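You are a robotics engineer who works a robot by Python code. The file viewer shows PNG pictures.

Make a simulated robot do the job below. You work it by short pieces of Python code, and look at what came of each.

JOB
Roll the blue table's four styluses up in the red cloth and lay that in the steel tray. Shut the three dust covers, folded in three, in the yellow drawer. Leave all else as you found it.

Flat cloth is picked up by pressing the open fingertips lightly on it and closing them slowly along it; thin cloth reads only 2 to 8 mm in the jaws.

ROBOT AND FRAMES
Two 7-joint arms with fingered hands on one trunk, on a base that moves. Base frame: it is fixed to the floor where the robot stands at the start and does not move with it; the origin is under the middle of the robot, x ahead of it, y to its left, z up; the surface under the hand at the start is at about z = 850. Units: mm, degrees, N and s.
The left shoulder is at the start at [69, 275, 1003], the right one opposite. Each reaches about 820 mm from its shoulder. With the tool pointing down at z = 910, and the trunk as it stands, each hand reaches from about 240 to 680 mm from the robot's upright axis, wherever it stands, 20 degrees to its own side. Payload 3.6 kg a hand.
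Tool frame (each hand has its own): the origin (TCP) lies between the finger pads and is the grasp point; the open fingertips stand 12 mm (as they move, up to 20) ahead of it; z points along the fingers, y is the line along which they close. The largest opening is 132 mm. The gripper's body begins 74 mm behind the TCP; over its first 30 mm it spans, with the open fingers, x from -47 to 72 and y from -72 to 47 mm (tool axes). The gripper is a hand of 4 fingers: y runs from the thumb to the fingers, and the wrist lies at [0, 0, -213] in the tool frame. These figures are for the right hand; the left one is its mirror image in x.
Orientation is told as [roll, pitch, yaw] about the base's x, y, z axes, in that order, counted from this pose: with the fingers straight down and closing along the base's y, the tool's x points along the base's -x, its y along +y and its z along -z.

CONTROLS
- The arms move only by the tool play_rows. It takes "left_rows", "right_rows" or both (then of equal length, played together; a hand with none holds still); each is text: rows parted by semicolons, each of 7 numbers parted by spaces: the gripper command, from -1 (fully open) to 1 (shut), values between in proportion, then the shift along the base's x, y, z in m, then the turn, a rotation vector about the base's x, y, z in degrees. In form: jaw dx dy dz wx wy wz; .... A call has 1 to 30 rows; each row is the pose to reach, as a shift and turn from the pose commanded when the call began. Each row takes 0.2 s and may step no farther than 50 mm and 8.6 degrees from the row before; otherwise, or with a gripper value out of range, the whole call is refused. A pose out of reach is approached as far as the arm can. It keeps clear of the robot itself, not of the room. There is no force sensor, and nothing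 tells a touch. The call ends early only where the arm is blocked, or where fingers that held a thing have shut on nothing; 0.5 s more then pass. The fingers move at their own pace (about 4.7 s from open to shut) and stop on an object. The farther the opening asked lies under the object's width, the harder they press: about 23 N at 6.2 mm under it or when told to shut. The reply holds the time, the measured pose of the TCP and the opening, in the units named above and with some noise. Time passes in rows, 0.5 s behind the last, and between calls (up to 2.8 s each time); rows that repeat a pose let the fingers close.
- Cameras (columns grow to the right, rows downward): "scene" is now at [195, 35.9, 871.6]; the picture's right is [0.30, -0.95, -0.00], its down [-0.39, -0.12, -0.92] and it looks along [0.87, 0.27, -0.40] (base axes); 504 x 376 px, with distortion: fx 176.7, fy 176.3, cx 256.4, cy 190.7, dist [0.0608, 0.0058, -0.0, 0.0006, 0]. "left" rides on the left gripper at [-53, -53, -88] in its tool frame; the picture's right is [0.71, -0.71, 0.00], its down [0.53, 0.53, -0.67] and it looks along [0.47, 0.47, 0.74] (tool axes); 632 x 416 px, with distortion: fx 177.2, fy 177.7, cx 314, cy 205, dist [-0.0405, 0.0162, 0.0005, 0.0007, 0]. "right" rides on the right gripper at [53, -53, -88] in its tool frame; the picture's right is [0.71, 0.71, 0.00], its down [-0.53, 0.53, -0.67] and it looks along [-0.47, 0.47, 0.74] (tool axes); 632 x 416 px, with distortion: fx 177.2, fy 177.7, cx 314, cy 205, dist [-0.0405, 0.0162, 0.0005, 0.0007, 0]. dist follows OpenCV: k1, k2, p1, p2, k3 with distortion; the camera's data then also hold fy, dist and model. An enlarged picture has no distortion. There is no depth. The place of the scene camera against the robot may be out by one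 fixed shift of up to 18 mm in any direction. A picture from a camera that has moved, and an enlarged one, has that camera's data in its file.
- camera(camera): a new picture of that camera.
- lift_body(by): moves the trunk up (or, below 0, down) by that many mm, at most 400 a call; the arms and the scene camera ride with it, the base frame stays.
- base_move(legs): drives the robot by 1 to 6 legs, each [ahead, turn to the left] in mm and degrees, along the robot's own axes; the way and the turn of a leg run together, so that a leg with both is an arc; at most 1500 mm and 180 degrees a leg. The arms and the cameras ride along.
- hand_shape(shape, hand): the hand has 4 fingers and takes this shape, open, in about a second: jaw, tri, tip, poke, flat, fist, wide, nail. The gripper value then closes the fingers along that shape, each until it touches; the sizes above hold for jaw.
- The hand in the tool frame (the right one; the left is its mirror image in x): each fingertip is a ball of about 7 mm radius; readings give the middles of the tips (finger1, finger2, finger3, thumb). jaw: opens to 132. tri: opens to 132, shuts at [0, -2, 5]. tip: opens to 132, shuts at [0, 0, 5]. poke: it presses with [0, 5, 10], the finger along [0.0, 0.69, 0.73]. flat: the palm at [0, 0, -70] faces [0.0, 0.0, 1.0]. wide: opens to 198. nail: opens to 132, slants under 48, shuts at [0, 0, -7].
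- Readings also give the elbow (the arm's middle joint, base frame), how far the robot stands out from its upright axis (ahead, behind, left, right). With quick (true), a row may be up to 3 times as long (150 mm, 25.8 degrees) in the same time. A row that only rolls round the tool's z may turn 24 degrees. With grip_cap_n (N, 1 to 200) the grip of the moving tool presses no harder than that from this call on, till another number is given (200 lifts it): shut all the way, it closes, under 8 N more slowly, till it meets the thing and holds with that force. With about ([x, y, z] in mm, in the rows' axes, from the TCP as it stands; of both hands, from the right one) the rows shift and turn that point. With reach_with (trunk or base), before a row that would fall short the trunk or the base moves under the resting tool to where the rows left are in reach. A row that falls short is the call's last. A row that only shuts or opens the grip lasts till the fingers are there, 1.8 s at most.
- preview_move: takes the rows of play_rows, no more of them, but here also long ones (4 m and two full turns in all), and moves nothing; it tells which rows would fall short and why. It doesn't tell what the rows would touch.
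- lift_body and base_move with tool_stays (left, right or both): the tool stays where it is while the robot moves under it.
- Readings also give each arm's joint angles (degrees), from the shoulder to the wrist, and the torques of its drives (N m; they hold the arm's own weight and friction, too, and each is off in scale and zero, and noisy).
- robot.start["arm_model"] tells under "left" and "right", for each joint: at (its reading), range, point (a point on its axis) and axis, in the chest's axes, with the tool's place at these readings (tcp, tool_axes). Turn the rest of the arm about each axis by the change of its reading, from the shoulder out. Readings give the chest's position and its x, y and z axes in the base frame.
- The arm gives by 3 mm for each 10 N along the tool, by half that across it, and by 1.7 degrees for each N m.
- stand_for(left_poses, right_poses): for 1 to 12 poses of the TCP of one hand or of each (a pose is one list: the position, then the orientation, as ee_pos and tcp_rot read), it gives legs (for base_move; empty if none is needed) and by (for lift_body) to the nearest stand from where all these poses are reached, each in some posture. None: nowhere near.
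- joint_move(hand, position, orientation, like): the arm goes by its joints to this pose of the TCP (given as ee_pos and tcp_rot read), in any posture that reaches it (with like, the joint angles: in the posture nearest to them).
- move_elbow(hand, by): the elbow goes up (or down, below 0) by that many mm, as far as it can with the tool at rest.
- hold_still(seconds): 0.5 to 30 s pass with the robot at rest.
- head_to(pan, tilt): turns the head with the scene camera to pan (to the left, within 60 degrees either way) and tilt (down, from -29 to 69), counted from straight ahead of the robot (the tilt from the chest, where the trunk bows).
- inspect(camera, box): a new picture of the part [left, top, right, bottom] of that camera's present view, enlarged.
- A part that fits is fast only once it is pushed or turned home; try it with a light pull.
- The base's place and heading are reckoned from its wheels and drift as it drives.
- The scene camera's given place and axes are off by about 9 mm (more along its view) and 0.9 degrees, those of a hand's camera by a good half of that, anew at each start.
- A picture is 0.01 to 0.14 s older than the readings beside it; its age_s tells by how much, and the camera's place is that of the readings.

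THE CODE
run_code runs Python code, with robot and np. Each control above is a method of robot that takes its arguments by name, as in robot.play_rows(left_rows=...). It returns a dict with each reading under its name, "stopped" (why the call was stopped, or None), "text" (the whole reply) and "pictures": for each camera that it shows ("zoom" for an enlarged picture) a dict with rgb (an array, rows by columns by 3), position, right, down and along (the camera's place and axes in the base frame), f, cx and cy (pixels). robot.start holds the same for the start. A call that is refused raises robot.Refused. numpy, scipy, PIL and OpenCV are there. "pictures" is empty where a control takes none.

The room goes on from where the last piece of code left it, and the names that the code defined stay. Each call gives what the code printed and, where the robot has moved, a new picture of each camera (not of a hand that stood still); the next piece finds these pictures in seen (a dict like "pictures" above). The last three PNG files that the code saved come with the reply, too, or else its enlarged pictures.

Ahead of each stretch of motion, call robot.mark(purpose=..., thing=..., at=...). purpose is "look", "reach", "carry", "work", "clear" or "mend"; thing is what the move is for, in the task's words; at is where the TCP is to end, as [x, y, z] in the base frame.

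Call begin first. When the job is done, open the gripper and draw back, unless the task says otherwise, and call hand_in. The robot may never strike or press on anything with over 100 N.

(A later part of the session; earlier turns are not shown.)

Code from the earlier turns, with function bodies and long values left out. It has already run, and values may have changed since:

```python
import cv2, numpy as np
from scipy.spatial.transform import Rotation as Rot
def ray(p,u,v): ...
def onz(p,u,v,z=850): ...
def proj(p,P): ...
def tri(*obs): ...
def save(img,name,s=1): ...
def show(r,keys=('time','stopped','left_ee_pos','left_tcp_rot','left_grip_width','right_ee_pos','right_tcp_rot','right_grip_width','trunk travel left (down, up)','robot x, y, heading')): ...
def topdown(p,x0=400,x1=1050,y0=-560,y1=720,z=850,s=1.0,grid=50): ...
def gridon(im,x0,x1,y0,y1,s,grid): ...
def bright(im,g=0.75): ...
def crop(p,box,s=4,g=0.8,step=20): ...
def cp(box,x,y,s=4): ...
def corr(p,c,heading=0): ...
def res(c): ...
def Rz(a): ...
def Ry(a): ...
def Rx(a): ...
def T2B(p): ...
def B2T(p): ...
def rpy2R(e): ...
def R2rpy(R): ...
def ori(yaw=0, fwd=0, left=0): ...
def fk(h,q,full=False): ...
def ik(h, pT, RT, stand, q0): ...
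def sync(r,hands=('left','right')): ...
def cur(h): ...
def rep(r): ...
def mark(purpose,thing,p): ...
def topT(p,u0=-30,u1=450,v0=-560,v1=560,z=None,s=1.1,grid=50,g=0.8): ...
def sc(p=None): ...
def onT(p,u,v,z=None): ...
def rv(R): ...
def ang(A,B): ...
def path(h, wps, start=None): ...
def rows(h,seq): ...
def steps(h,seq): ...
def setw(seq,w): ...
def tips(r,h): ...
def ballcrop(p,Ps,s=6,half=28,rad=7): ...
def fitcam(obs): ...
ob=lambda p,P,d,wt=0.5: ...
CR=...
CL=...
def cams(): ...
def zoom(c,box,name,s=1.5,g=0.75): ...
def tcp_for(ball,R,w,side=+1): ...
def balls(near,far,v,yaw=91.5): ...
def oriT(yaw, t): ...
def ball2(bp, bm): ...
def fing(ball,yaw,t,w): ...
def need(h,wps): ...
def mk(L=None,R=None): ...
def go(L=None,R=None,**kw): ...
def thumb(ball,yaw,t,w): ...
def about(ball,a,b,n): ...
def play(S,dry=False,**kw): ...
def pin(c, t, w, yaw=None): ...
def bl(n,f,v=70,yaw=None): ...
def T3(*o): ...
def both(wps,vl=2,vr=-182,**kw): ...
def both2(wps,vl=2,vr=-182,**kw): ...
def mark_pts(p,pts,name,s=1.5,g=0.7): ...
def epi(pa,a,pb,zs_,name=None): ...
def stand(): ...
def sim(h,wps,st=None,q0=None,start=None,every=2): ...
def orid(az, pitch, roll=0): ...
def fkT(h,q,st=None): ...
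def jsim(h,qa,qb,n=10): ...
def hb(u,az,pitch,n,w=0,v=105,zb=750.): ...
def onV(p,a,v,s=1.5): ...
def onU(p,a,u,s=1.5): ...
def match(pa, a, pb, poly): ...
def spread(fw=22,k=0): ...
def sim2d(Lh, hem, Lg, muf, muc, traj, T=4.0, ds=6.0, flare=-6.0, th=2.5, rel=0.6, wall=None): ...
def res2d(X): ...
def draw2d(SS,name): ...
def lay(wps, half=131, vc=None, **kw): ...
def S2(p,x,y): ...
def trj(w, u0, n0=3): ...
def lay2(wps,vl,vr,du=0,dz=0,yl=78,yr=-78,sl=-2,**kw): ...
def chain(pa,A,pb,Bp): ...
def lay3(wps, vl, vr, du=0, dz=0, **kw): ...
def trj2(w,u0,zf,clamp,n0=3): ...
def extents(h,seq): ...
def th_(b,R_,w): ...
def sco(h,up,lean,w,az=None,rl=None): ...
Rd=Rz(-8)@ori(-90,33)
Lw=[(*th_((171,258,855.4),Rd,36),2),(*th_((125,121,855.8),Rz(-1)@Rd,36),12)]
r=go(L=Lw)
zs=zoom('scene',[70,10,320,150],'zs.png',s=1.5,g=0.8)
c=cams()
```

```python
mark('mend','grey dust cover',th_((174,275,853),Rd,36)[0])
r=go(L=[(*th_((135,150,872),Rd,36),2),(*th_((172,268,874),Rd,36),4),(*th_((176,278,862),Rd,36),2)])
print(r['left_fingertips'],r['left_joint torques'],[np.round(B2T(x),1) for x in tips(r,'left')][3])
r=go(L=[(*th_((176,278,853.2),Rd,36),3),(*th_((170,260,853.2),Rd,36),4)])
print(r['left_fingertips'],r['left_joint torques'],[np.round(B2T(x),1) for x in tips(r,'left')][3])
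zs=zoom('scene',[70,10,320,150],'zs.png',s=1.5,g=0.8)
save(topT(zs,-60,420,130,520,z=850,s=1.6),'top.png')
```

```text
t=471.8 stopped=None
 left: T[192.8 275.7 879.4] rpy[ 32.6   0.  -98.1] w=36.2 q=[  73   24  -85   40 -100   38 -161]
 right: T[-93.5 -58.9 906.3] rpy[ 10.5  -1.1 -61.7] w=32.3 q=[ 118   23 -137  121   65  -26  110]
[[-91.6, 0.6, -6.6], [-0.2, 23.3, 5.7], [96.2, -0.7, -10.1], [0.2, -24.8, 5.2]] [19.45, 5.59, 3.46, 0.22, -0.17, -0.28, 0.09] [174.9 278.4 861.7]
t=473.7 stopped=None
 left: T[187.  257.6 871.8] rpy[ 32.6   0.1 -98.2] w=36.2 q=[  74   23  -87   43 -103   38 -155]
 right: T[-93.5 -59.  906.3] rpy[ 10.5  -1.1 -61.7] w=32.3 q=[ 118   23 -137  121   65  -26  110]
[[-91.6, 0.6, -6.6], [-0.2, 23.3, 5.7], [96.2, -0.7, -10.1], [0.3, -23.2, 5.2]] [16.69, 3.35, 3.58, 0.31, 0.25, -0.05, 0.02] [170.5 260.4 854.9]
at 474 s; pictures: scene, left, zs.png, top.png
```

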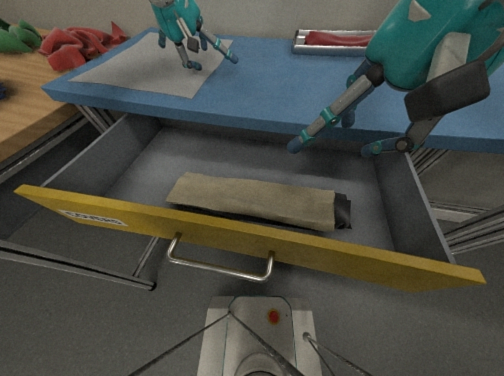

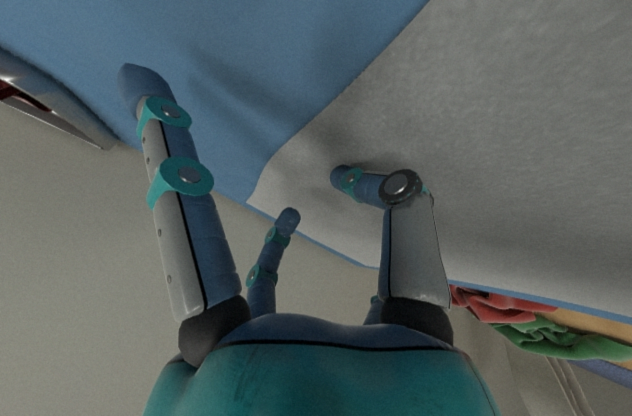

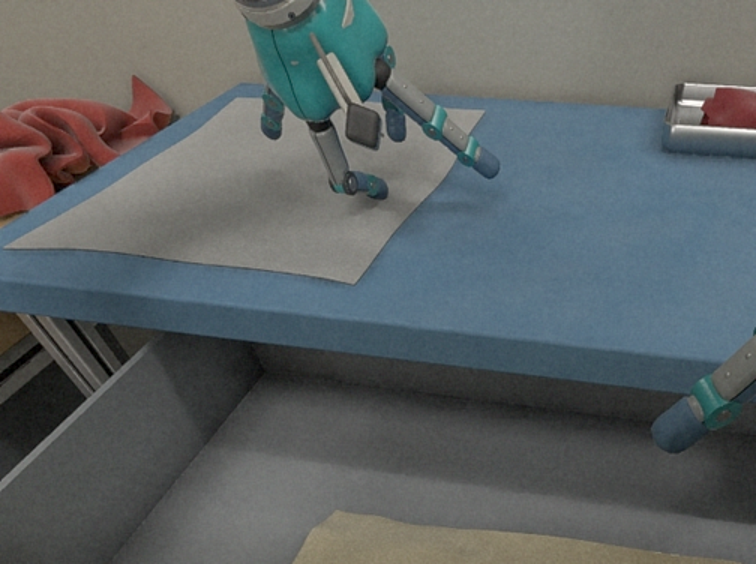

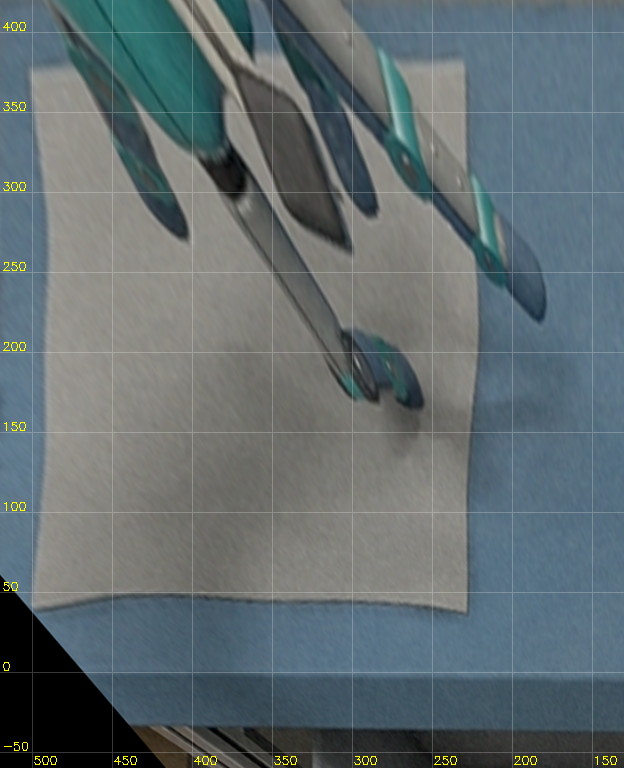

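```python
zsA=zs
mark('carry','grey dust cover',th_((128,128,853),Rd,36)[0])
r=go(L=[(*th_((164,242,853.0),Rd,36),4)])
print(r['left_fingertips'],r['left_joint torques'],[np.round(B2T(x),1) for x in tips(r,'left')][3])
zs=zoom('scene',[70,10,320,150],'zs.png',s=1.5,g=0.8)
save(topT(zs,-60,420,130,520,z=850,s=1.6),'top.png')
```

```text
t=474.8 stopped=None
 left: T[181.5 240.8 873. ] rpy[ 32.6   0.3 -98.1] w=35.8 q=[  74   23  -88   46 -106   38 -150]
 right: T[-93.6 -59.  906.4] rpy[ 10.6  -1.1 -61.7] w=32.3 q=[ 118   23 -137  121   65  -26  110]
[[-91.6, 0.6, -6.6], [-0.2, 23.3, 5.7], [96.2, -0.7, -10.1], [0.3, -25.1, 5.1]] [16.3, 2.06, 3.21, 1.48, 0.4, -0.11, 0.17] [163.4 243.7 855.2]
at 475 s; pictures: scene, left, zs.png, top.png
```

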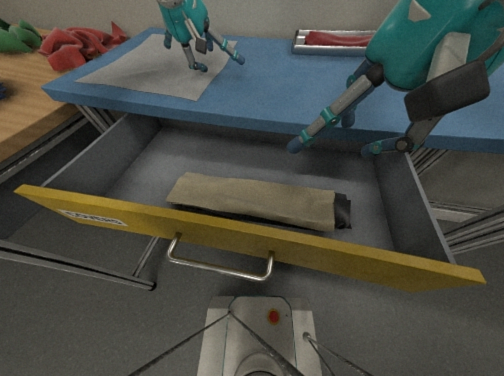

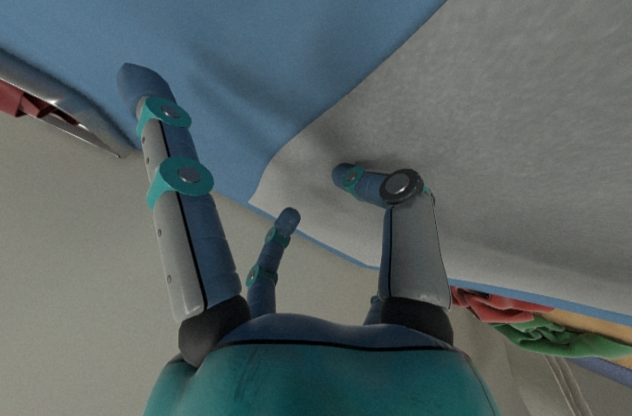

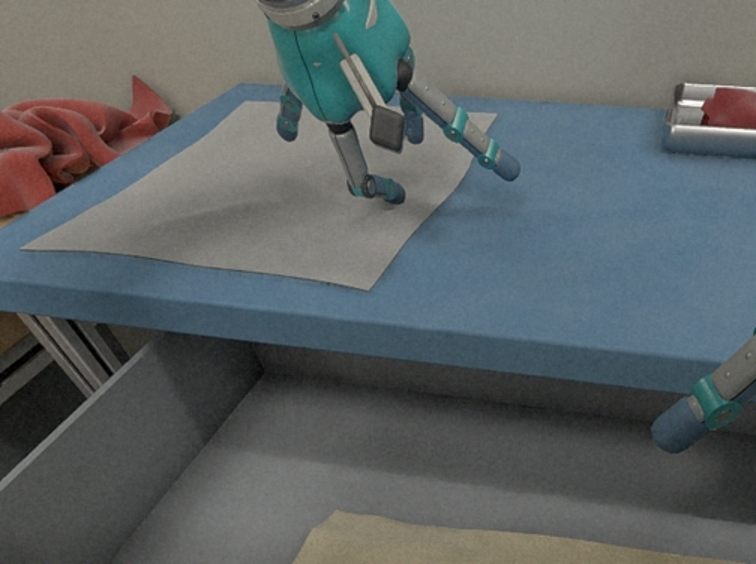

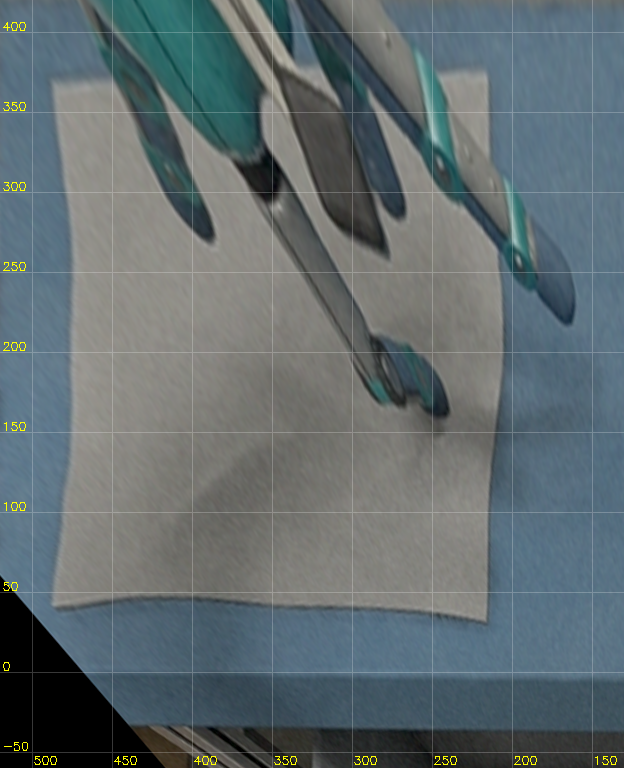

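```python
r=go(L=[(*th_((119,120,853.4),Rd,36),12)])
print(r['left_fingertips'],r['left_joint torques'],[np.round(B2T(x),1) for x in tips(r,'left')][3])
zs=zoom('scene',[70,10,320,150],'zs.png',s=1.5,g=0.8)
save(topT(zs,-60,420,30,460,z=850,s=1.6),'top.png')
```

```text
t=477.6 stopped=None
 left: T[137.2 119.7 873.9] rpy[ 33.1   0.3 -98.1] w=37.8 q=[  78   16  -92   59 -122   45 -121]
 right: T[-93.7 -58.9 906.4] rpy[ 10.6  -1.1 -61.7] w=32.3 q=[ 118   23 -137  121   65  -26  110]
[[-91.6, 0.6, -6.6], [-0.2, 23.3, 5.7], [96.2, -0.7, -10.1], [0.3, -25.1, 5.1]] [13.81, 0.56, 3.6, 2.09, 0.53, -0.46, 0.19] [119.2 122.7 855.9]
at 478 s; pictures: scene, left, zs.png, top.png
```

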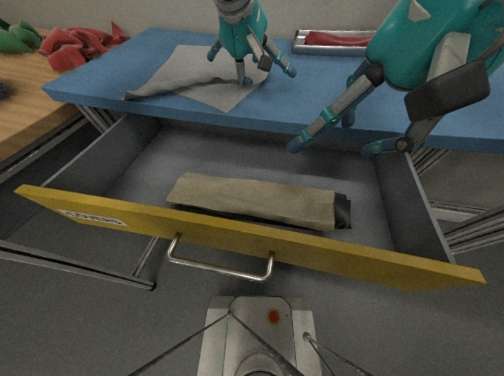

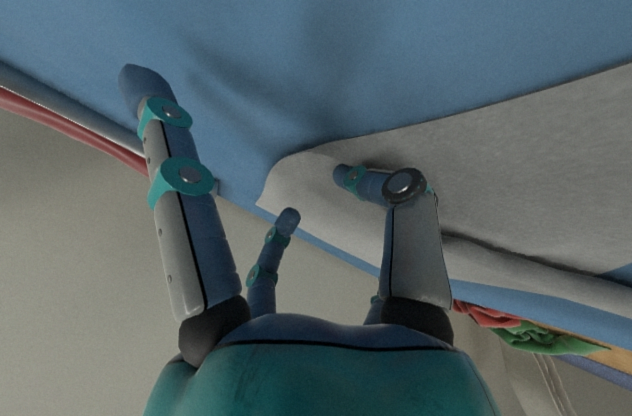

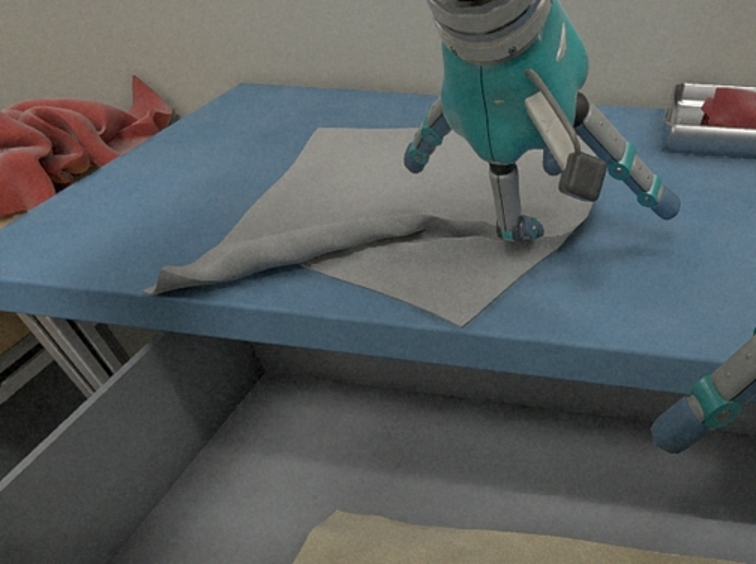

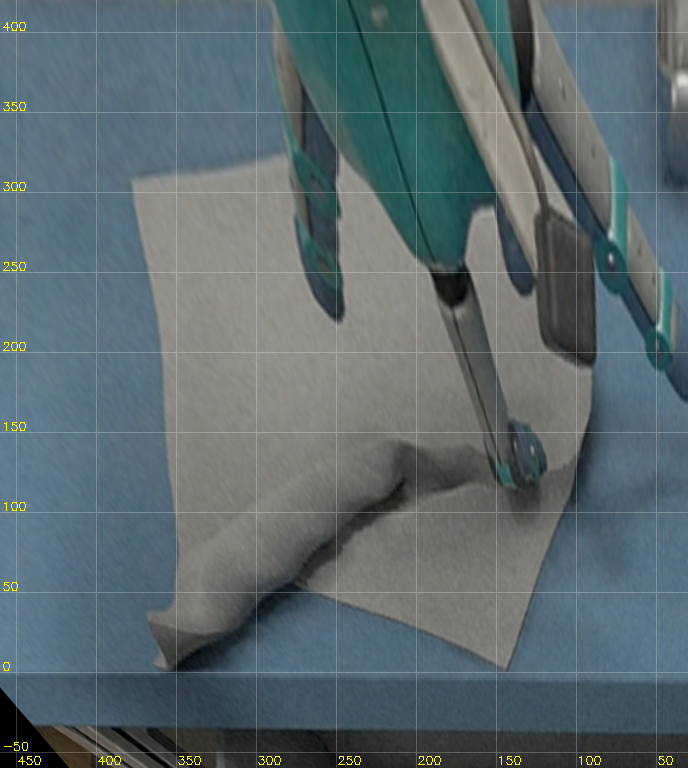

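```python
zD=zoom('scene',[110,72,170,112],'zD.png',s=1.5,g=0.8)
zA=zoom('scene',[195,85,255,125],'zA.png',s=1.5,g=0.8)
zl=corr(zoom('left',[500,240,632,340],'zl.png',s=1.5,g=0.8),CL)
```

```text
at 478 s; pictures: zD.png, zA.png, zl.png
```

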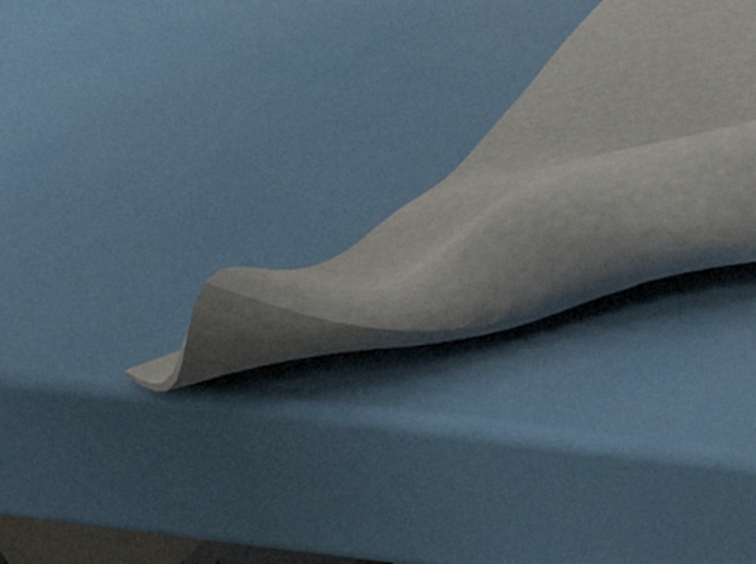

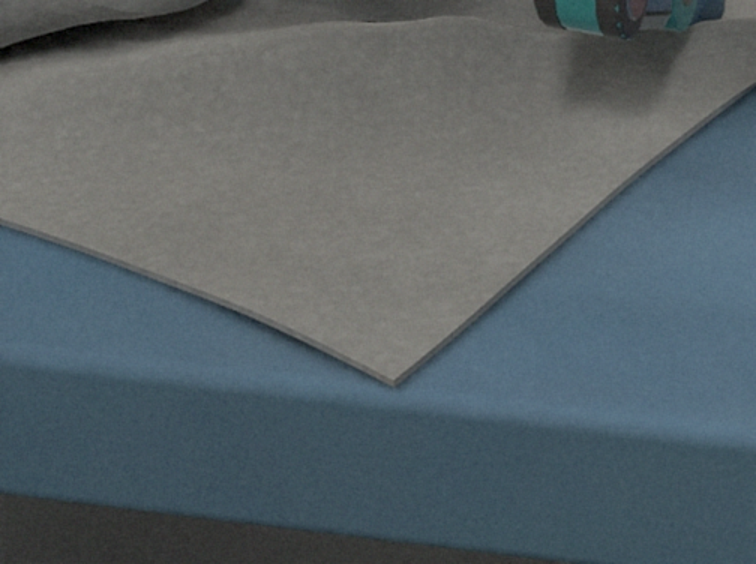

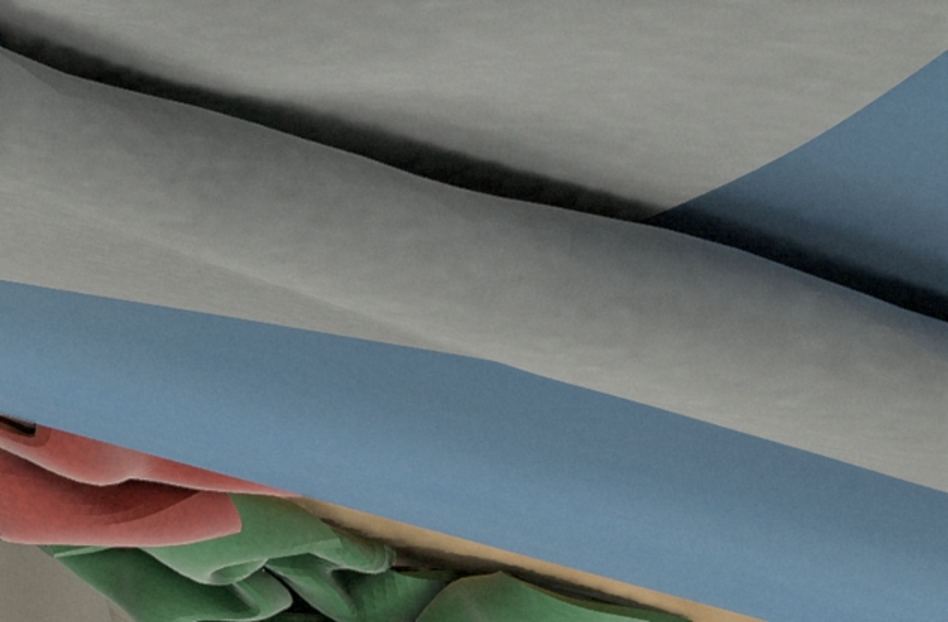

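```python
print(onT(zA,395/1.5,383/1.5,851),onT(zA,395/1.5,405/1.5,850),onT(zD,125/1.5,372/1.5,852),onT(zD,170/1.5,390/1.5,852))
r=go(L=[(*th_((93,120,853.6),Rd,36),6)])
print(r['left_fingertips'],r['left_joint torques'],[np.round(B2T(x),1) for x in tips(r,'left')][3])
zs=zoom('scene',[90,30,300,150],'zs.png',s=1.5,g=0.8)
zD=zoom('scene',[105,75,165,115],'zD.png',s=1.5,g=0.8)
zA=zoom('scene',[190,90,250,130],'zA.png',s=1.5,g=0.8)
```

```text
[ -1.1 142.3 851. ] [ -5.2 141.2 850. ] [  1.2 359.9 852. ] [ -2.4 349.8 852. ]
t=479.3 stopped=None
 left: T[111.2 116.4 873.3] rpy[ 33.2   0.1 -98.1] w=35.8 q=[  78   20  -93   69 -127   48 -113]
 right: T[-93.4 -59.1 906.3] rpy[ 10.6  -1.1 -61.7] w=32.3 q=[ 118   23 -137  121   65  -26  110]
[[-93.4, 0.2, -7.0], [-0.2, 23.3, 5.7], [96.2, -0.7, -10.1], [-0.3, -24.5, 5.0]] [14.52, 3.83, 3.46, 1.15, 0.43, 0.28, 0.05] [ 93.6 118.7 855.7]
at 479 s; pictures: scene, left, zs.png, zD.png, zA.png
```

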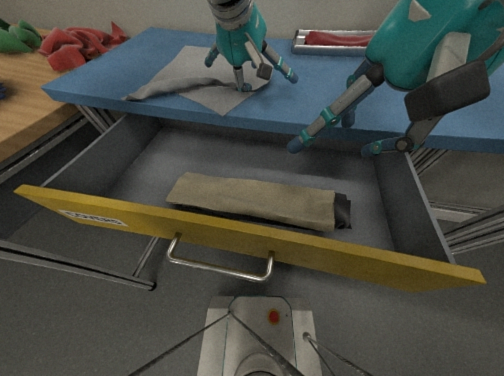

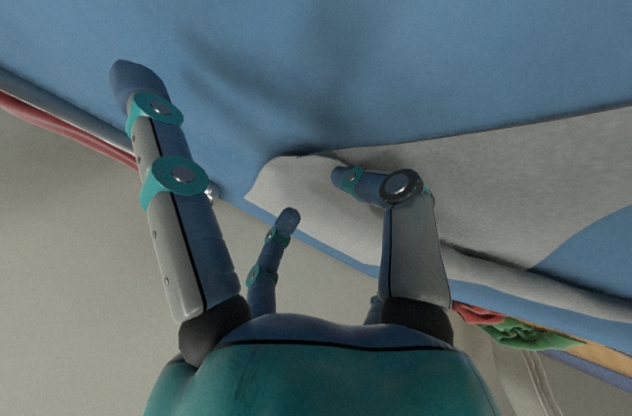

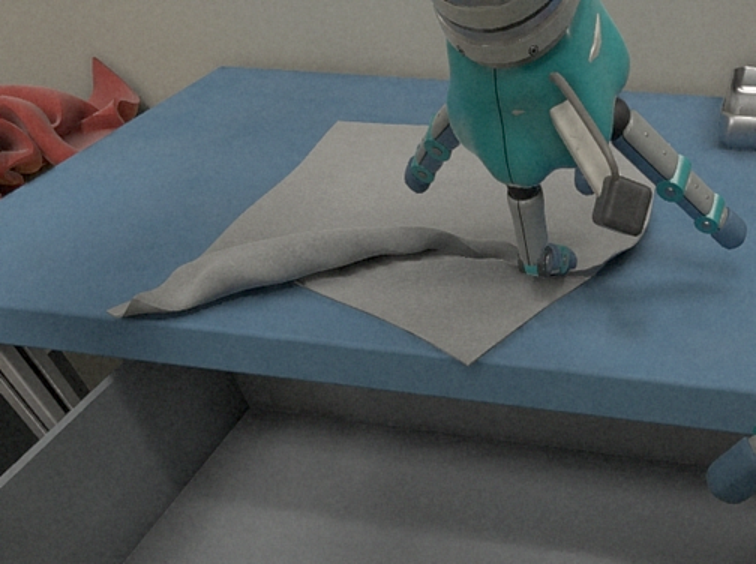

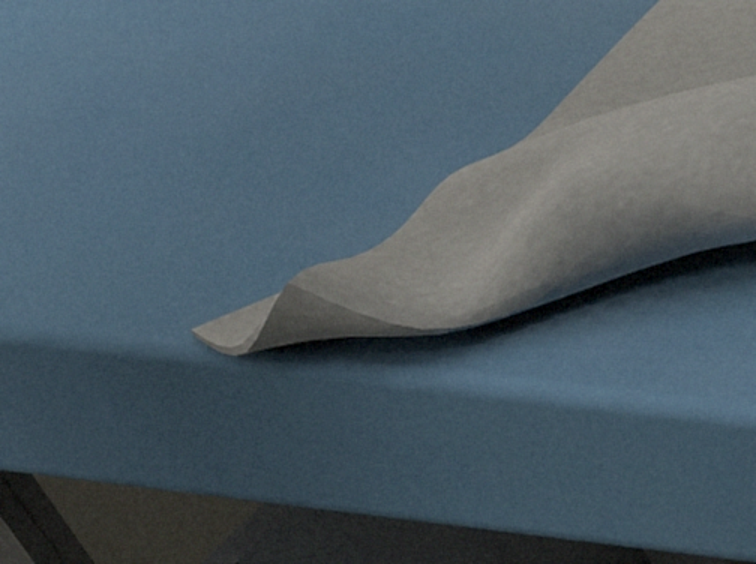

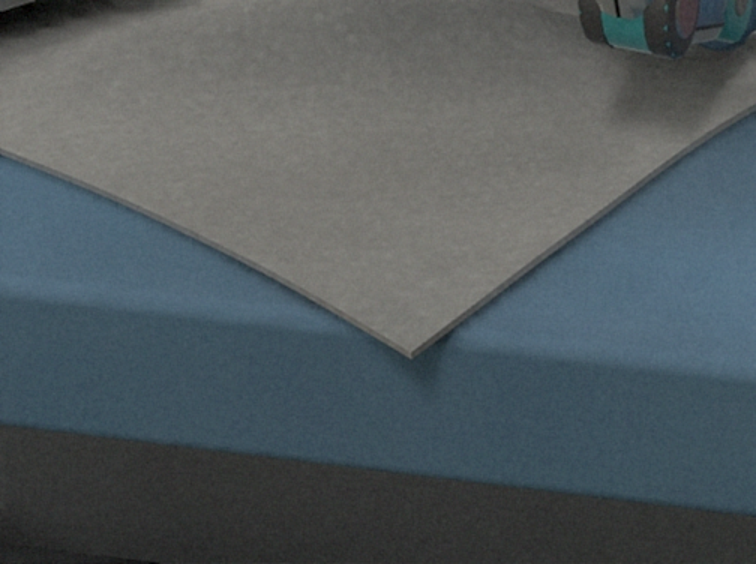

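```python
print(onT(zA,413/1.5,355/1.5,851),onT(zD,192/1.5,330/1.5,852))
Lw=[(*th_((93,124,884),Rd,36),3),(*sco('left',(70,250,925),30,34,az=-14),5),(*sco('left',(22,352,912),28,34,az=-18),6)]
Rw=[((-88,-50,910),Rz(4)@ori(-72,12),32,3),(*sco('right',(-20,40,915),22,30,az=14),5),(*sco('right',(18,152,884),28,30,az=18),6)]
S=mk(Lw,Rw)
def pts(h,s):
    p_,R_,w_=s;sg=1 if h=='right' else -1
    return np.array([p_+R_@np.array(x) for x in([96,0,-9],[-96,0,-9],[75,0,-50],[-75,0,-50],[53*sg,-53,-88],[0,0,-100],[0,0,-213])])
print([round(float(np.min(np.linalg.norm(pts('left',a)[:,None]-pts('right',b)[None],axis=2)))) for a,b in zip(S['left'],S['right'])])
print(pts('left',S['left'][-1]).round(),pts('right',S['right'][-1]).round())
print(play(S,dry=True))
```

```text
[-11.  146.2 851. ] [  2.1 359.2 852. ]
[157, 153, 148, 140, 127, 118, 119, 99, 86, 72, 61, 54, 51, 51]
[[  33.  451.  917.]
 [ -40.  274.  909.]
 [   7.  438.  952.]
 [ -51.  299.  946.]
 [-102.  344.  956.]
 [ -44.  376.  993.]
 [ -95.  392. 1093.]] [[ -43.  231.  882.]
 [  31.   53.  890.]
 [ -53.  205.  919.]
 [   4.   67.  925.]
 [-104.  161.  929.]
 [ -47.  129.  966.]
 [ -97.  113. 1066.]]
preview: every row is in reach
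True
at 479 s; pictures: scene
```

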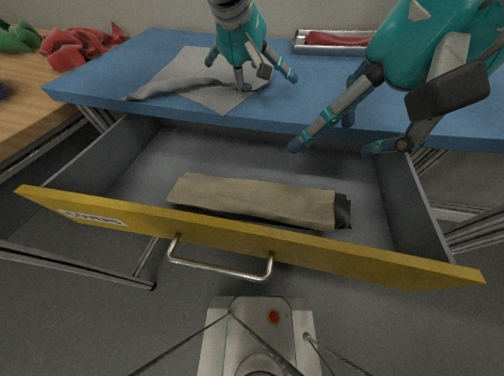

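```python
mark('reach','grey dust cover, near corners',Rw[-1][0])
r=play(S)
zr=corr(zoom('right',[220,110,420,290],'zr.png',s=1.5,g=0.8),CR)
zl=corr(zoom('left',[220,110,420,290],'zl.png',s=1.5,g=0.8),CL)
zA=zoom('scene',[180,75,270,135],'zA.png',s=1.5,g=0.8)
```

```text
t=482.5 stopped=None
 left: T[ -1.  360.7 905.4] rpy[  27.9    2.2 -112.3] w=36.2 q=[  77   66 -101  102 -114   33 -145]
 right: T[ -3.7 145.  878.7] rpy[ 27.6  -2.5 -67.5] w=30.1 q=[ 102    1 -119   76   74  -45   98]
at 483 s; pictures: scene, right, left, zr.png, zl.png, zA.png
```

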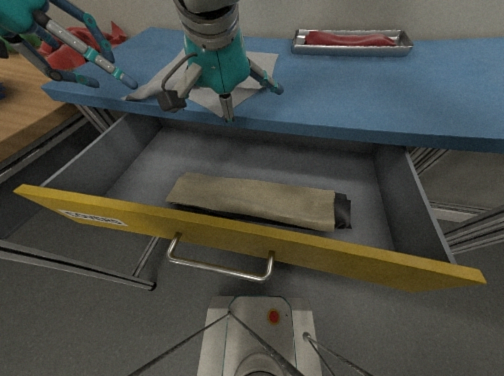

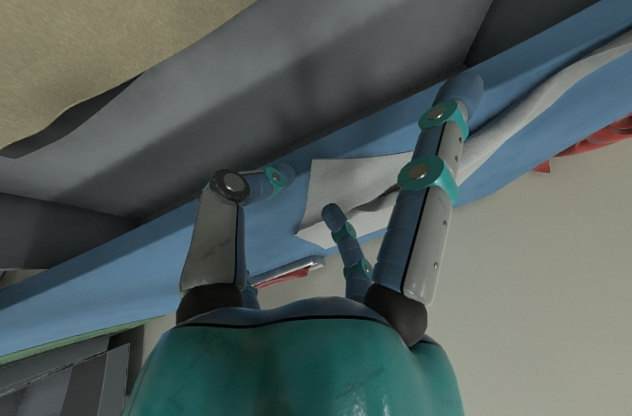

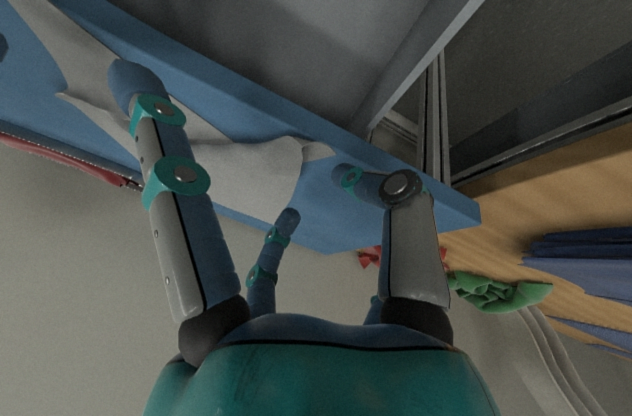

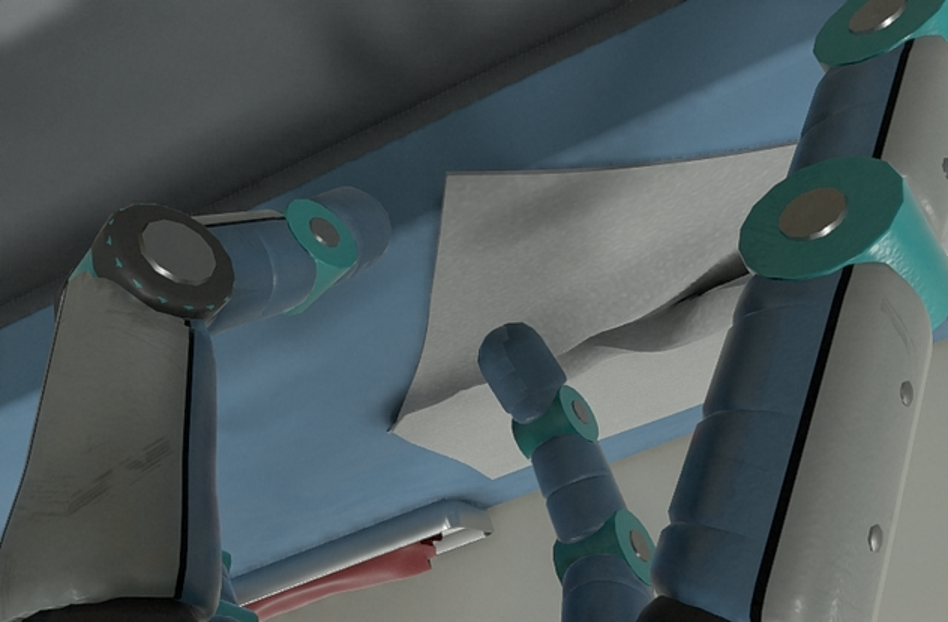

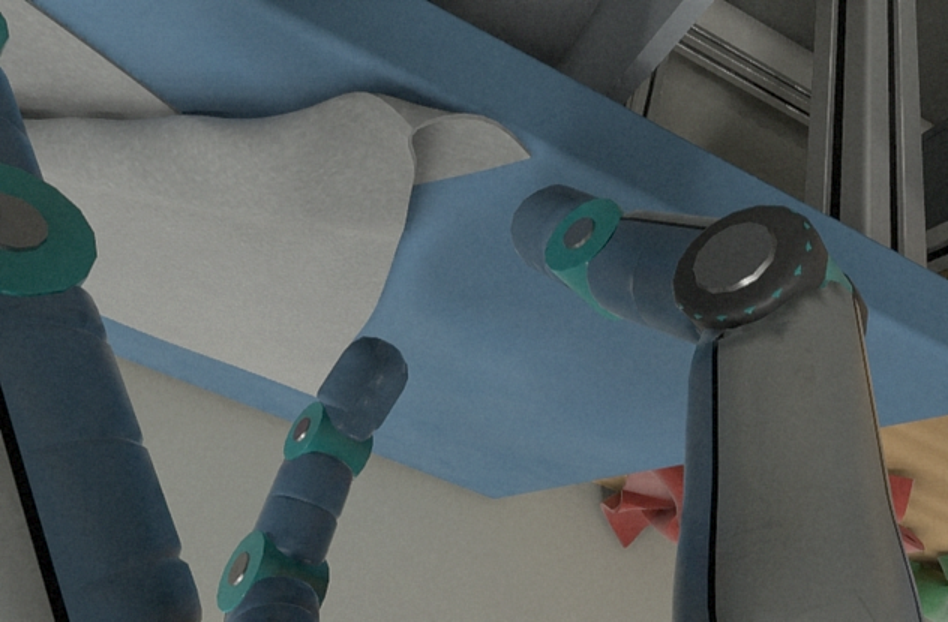

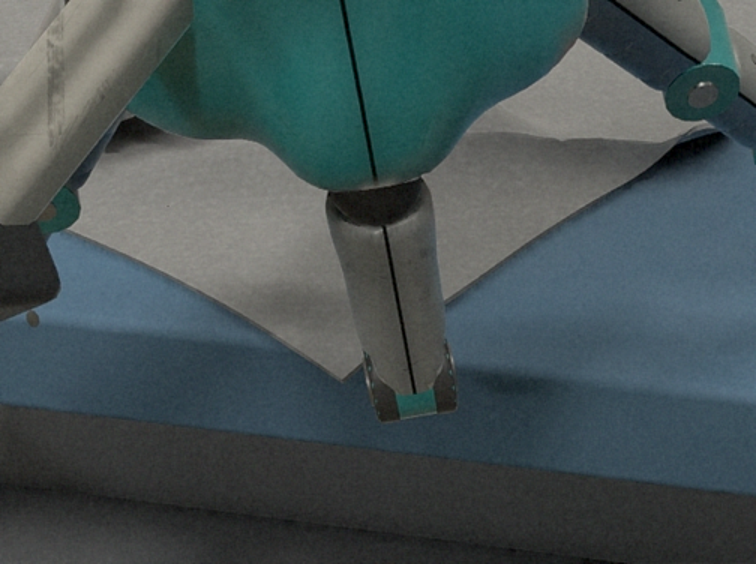

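```python
print('A tri',T3((zr,447,173),(zA,342,380)))
for z_ in(848,851): print(z_,'A',onT(zr,447/1.5,173/1.5,z_),'cross R',onT(zr,441/1.5,210/1.5,z_),'cross N',onT(zr,528/1.5,171/1.5,z_),'edge',onT(zr,800/1.5,50/1.5,z_),onT(zr,10/1.5,400/1.5,z_),'near edge',onT(zr,790/1.5,146/1.5,z_),'right edge',onT(zr,426/1.5,330/1.5,z_))
print([np.round(B2T(x),1) for x in tips(r,'right')])
tp=[B2T(x) for x in tips(r,'right')]
print([np.round(proj(zr,T2B(t)[None])*1.5) for t in (tp[1],tp[3])])
print('D',T3((zl,530,157),(zD,192,330)),onT(zl,530/1.5,157/1.5,851))
```

```text
A tri (array([  4.6, 156.8, 838.3]), 0.9)
848 A [ -6.  157.5 848. ] cross R [  4.9 152.2 848. ] cross N [  5.7 173.7 848. ] edge [  8.3 235.7 848. ] [ -0.7  33.4 848. ] near edge [ 45.7 240.8 848. ] right edge [ 58.3 127.8 848. ]
851 A [ -9.7 157.8 851. ] cross R [  0.8 152.7 851. ] cross N [  1.6 173.4 851. ] edge [  4.1 233.2 851. ] [ -4.6  38.2 851. ] near edge [ 40.1 238.1 851. ] right edge [ 52.3 129.2 851. ]
[array([-39.4, 227.5, 879.2]), array([ 15.9, 153.8, 884.7]), array([ 28.7,  54.7, 891.9]), array([-18.4, 137.9, 862.4])]
[array([[512., 361.]]), array([[355., 238.]])]
D (array([ 11.3, 367.4, 848.2]), 1.8) [ 10.8 366.7 851. ]
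at 483 s; pictures: none, as the robot has not moved
```

```python
def sc2(up,e,w,a,tau):
    # up: centre of the finger's tip; closing line rises by e along azimuth a; tau>0 raises the idle finger on the right
    R_=Rz(a)@ori(-90,e)@Ry(0)
    best=None
    for s_ in(1,-1):
        Rt=R_@Rot.from_euler('y',s_*abs(tau),degrees=True).as_matrix()
        x=Rt[:,0];right=x if x[1]<0 else -x
        if (right[2]>0)==(tau>0): best=Rt
    return tcp_for(up,best,w,+1),best,w
def show(s):
    p_,R_,w_=s[:3];print([np.round(p_+R_@np.array(x),1).tolist() for x in([0,w_/2+7,5],[0,-w_/2-7,5],[96,0,-9],[-96,0,-9],[0,-w_/2-35,-25])])
Rw=[(*sc2((17,165,870),32,28,16,5),3),(*sc2((16,165,855.6),36,26,16,7),4),(*sc2((6,162,855.4),46,17,16,9),6)]
for s in Rw: show(s)
if go(R=Rw,dry=True):
    r=go(R=Rw)
    print(r['right_fingertips'],[np.round(B2T(x),1) for x in tips(r,'right')],r['right_joint torques'])
    zr=corr(zoom('right',[250,140,380,250],'zr.png',s=1.5,g=0.8),CR)
    zA=zoom('scene',[190,90,250,135],'zA.png',s=1.5,g=0.8)
```

```text
[[17.0, 165.0, 870.0], [-17.2, 155.2, 847.7], [-29.7, 252.4, 863.6], [14.5, 66.1, 877.8], [-56.0, 146.8, 858.3]]
[[16.0, 165.0, 855.6], [-15.1, 156.1, 832.1], [-27.5, 253.4, 845.6], [11.8, 66.4, 864.6], [-54.7, 148.5, 839.7]]
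[[6.0, 162.0, 855.4], [-14.7, 156.1, 833.1], [-30.3, 252.5, 843.4], [1.2, 64.3, 864.3], [-55.2, 149.3, 833.5]]
preview: every row is in reach
t=486.2 stopped=None
 left: T[ -1.  360.6 905.3] rpy[  28.     2.3 -112.3] w=36.2 q=[  77   66 -101  102 -114   33 -145]
 right: T[ -7.9 160.1 851.3] rpy[ 46.6  -6.4 -80.6] w=20.2 q=[  79   -6 -104   67   35  -76  109]
[[92.6, 0.3, -6.2], [0.0, 11.7, 2.0], [-92.8, -0.2, -6.4], [-0.7, -2.8, -2.2]] [array([-27.2, 250.7, 845.4]), array([  1.4, 162.4, 858.4]), array([  2.4,  68.8, 865.9]), array([-11.2, 158.8, 850.9])] [8.2, -0.34, 3.0, 1.93, 1.18, 0.44, -0.04]
at 487 s; pictures: scene, right, zr.png, zA.png
```

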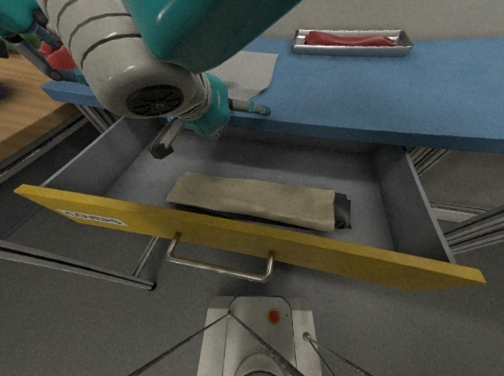

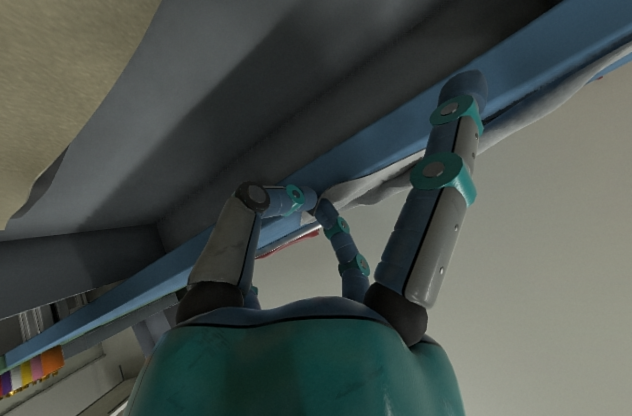

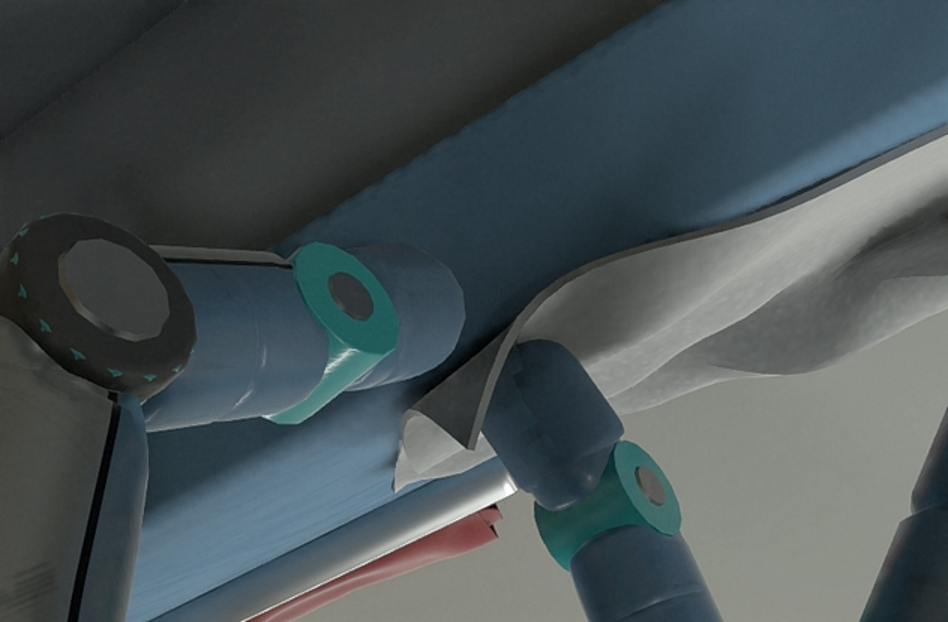

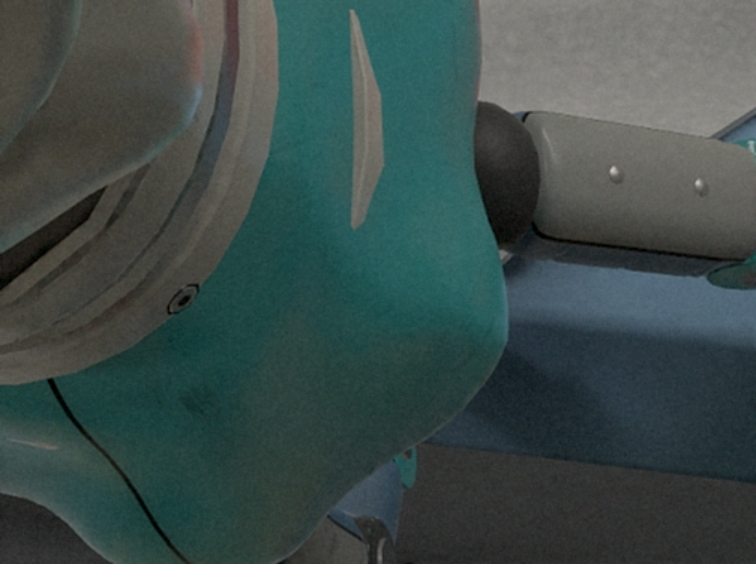

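```python
rr=robot.camera(camera='right')
print(rr['text'][:1200])
print(r['text'][:900])
```

```text
taken
time: 486.2
left_ee_pos: [450.9, 423.0, 905.3]
left_tcp_rot: [28.0, 2.3, -105.6]
left_grip_width: 36.2
left_shape: tip
left_fingertips: [[-93.9, 0.4, -7.4], [-0.2, 23.3, 5.7], [96.2, -0.7, -10.1], [-0.3, -24.5, 5.0]]
left_joint angles: [77.3, 65.6, -101.4, 102.4, -113.9, 33.2, -144.9]
left_joint torques: [14.16, 5.63, 5.01, -0.05, -0.15, -0.21, 0.06]
left_elbow: [140.1, 561.0, 1251.9]
right_ee_pos: [467.5, 223.1, 851.3]
right_tcp_rot: [46.6, -6.4, -73.9]
right_grip_width: 20.2
right_shape: tip
right_fingertips: [[92.6, 0.3, -6.2], [0.0, 11.7, 2.0], [-92.8, -0.2, -6.4], [-0.7, -2.8, -2.2]]
right_joint angles: [79.4, -6.4, -103.7, 66.8, 35.3, -76.2, 109.1]
right_joint torques: [8.2, -0.34, 3.0, 1.93, 1.18, 0.44, -0.04]
right_elbow: [367.9, -49.0, 1143.0]
right joints allow a turn about the tool's z of: [90.0, 0.0]
trunk travel left (down, up): [-505.0, 171.0]
robot x, y, heading: [32.0, 5.
at 487 s; pictures: none, as the robot has not moved
```

```python
tp=tips(r,'right')
print([np.round(proj(zr,t[None])*1.5) for t in (tp[1],tp[3])])
p_,R_,w_=cur('right')
print([np.round(proj(zr,T2B(p_+R_@np.array(x))[None])*1.5) for x in ([0,15.5,5],[0,-15.5,5],[0,7,5],[0,-7,5])])
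zr2=corr(zoom('right',[250,140,380,250],'zr.png',s=1.5,g=0.8),CR)
```

```text
[array([[510., 394.]]), array([[421., 357.]])]
[array([[508., 372.]]), array([[325., 233.]]), array([[462., 337.]]), array([[379., 275.]])]
at 487 s; pictures: zr.png
```

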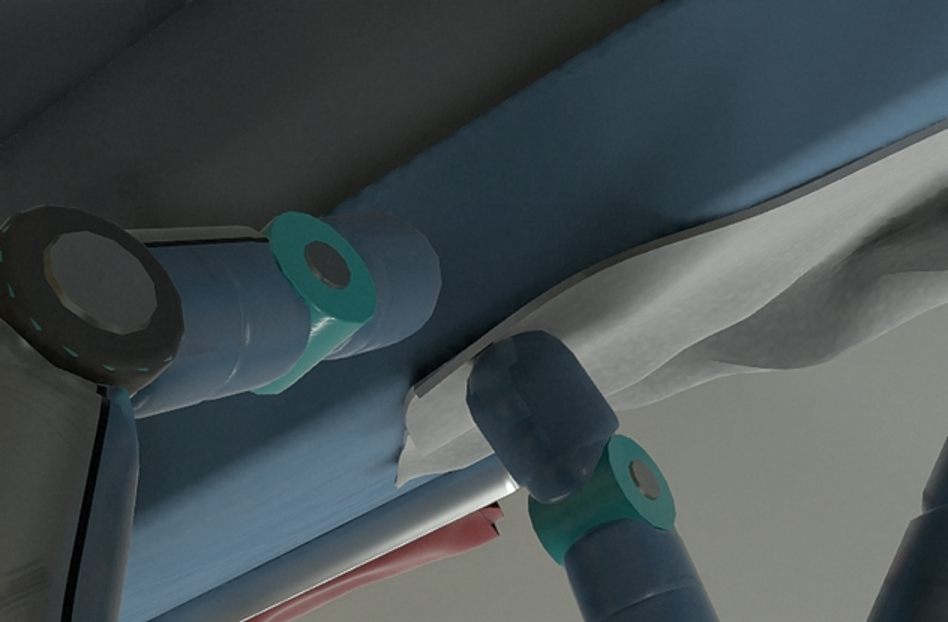

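```python
rr=robot.camera(camera='right')
print(rr['time'],rr['right_grip_width'],rr['right_fingertips'],[np.round(B2T(x),1) for x in tips(rr,'right')],rr['right_joint torques'])
zr2=corr(zoom('right',[280,180,350,230],'zr.png',s=1.5,g=0.7),CR)
tp=tips(rr,'right')
print([np.round(proj(zr2,t[None])*1.5) for t in (tp[1],tp[3])])
c=cams();save(bright(c['left']['rgb'],0.8),'l.png',1.5)
zl=corr(zoom('left',[0,0,130,110],'zl.png',s=1.5,g=0.8),CL)
```

```text
Traceback (most recent call last):
  File "code216", line 2, in <module>
    print(rr['time'],rr['right_grip_width'],rr['right_fingertips'],[np.round(B2T(x),1) for x in tips(rr,'right')],rr['right_joint torques'])
          ~~^^^^^^^^
KeyError: 'time'
at 487 s; pictures: none, as the robot has not moved
```

```python
print(rr['text'][:60],rr['right_grip_width'],rr['right_fingertips'],[np.round(B2T(x),1) for x in tips(rr,'right')],rr['right_joint torques'])
zr2=corr(zoom('right',[280,180,350,230],'zr.png',s=1.5,g=0.7),CR)
tp=tips(rr,'right')
print([np.round(proj(zr2,t[None])*1.5) for t in (tp[1],tp[3])])
c=cams();save(bright(c['left']['rgb'],0.8),'l.png',1.5)
```

```text
Traceback (most recent call last):
  File "code217", line 1, in <module>
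    print(rr['text'][:60],rr['right_grip_width'],rr['right_fingertips'],[np.round(B2T(x),1) for x in tips(rr,'right')],rr['right_joint torques'])
                          ~~^^^^^^^^^^^^^^^^^^^^
KeyError: 'right_grip_width'
at 487 s; pictures: none, as the robot has not moved
```

```python
print([l for l in rr['text'].split('\n') if l.startswith(('time','right_'))])
zr2=corr(zoom('right',[280,180,350,230],'zr.png',s=1.5,g=0.7),CR)
c=cams();save(bright(c['left']['rgb'],0.8),'l.png',1.5)
save(bright(c['right']['rgb'],0.8),'r.png',1.5)
```

```text
[]
at 487 s; pictures: zr.png, l.png, r.png
```

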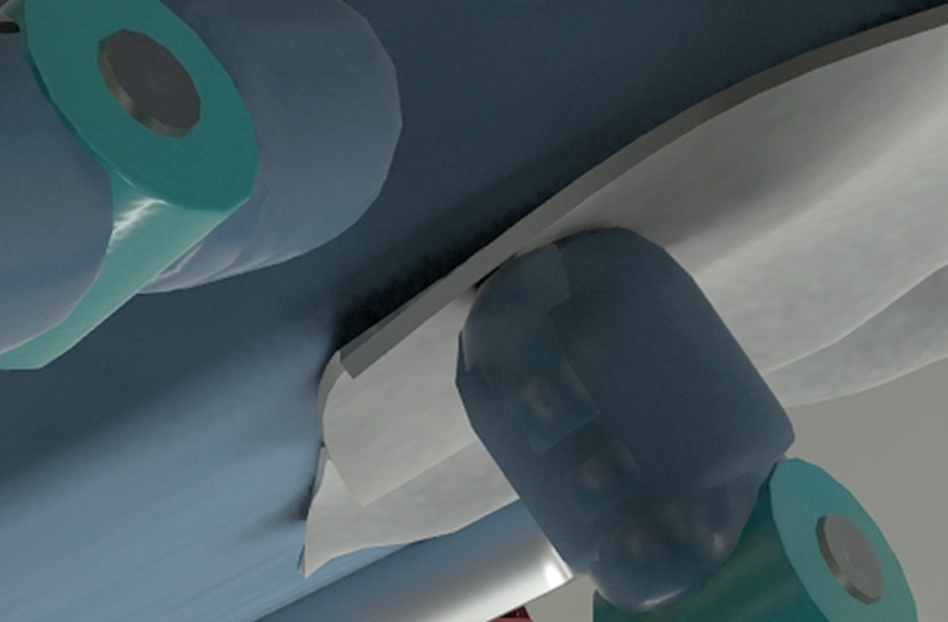

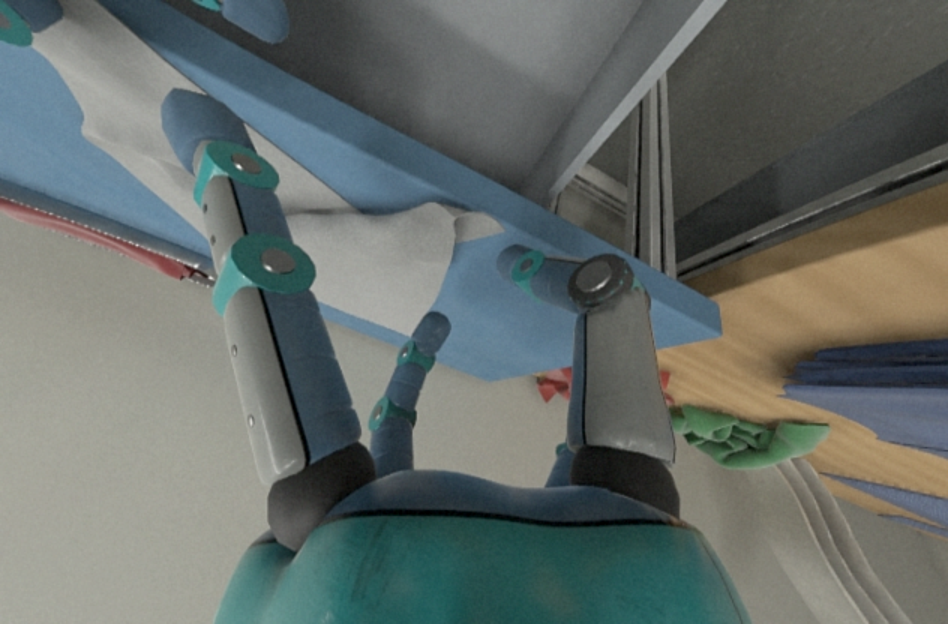

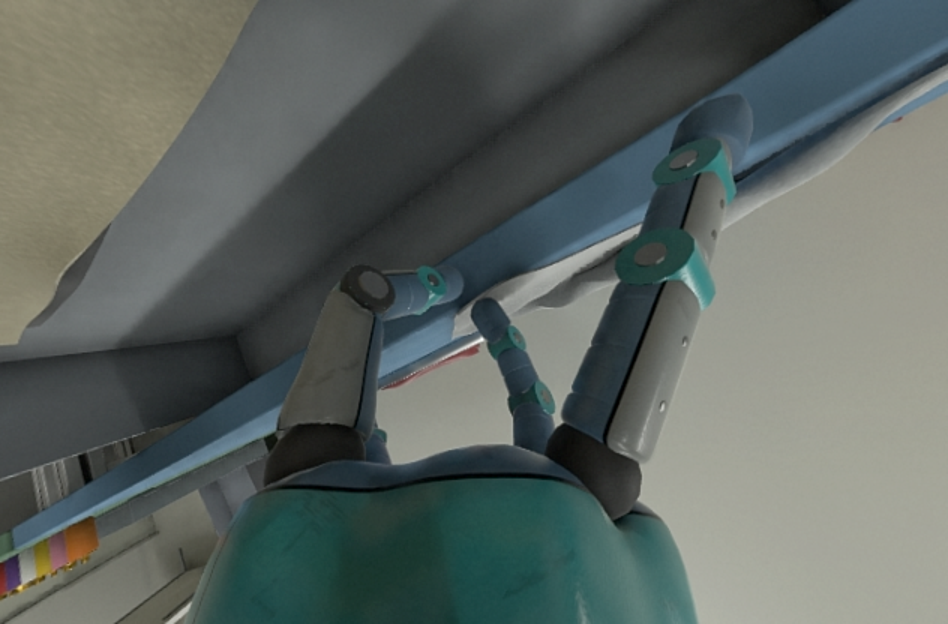

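```python
p0,R0_,_=cur('right');print(p0)
r=go(R=[(p0+[-0.5,0,1.5],None,0,3),(p0+[-1,0,3],None,0,3)])
print(r['right_fingertips'],r['right_grip_width'])
zr=corr(zoom('right',[250,140,380,250],'zr0.png',s=1.5,g=0.8),CR)
mark('carry','grey dust cover',(-22,100,880))
r=go(R=[(p0+[-6,-8,20],Rz(14)@ori(-90,42),0,3),((-20,100,882),Rz(12)@ori(-90,34),0,6)])
print(r['right_fingertips'],r['right_grip_width'])
zl=corr(zoom('left',[130,60,420,290],'zl.png',s=1.5,g=0.8),CL)
zs=zoom('scene',[90,30,300,150],'zs.png',s=1.5,g=0.8)
```

```text
[ -8.  158.8 847.7]
t=489.5 stopped=None
 left: T[ -0.8 360.6 905.4] rpy[  28.     2.3 -112.3] w=36.2 q=[  77   66 -101  102 -114   33 -145]
 right: T[ -8.3 160.5 853.7] rpy[ 46.7  -6.3 -80.5] w=9.9 q=[  80   -6 -104   67   35  -77  109]
[[79.5, -0.6, 3.3], [-0.2, 9.7, 4.0], [-78.7, 0.3, 2.9], [0.0, 2.0, -1.4]] 9.9
t=491.6 stopped=None
 left: T[ -0.8 360.6 905.4] rpy[  28.     2.3 -112.3] w=36.2 q=[  77   66 -101  102 -114   33 -145]
 right: T[-21.5 101.2 882.5] rpy[ 33.9  -0.2 -77.8] w=6.4 q=[ 82  13 -98  92  44 -74 108]
[[75.9, 0.5, 4.8], [-0.1, 7.9, 4.1], [-75.5, 0.1, 4.3], [-0.1, 1.9, -1.0]] 6.4
at 492 s; pictures: scene, right, zr0.png, zl.png, zs.png
```

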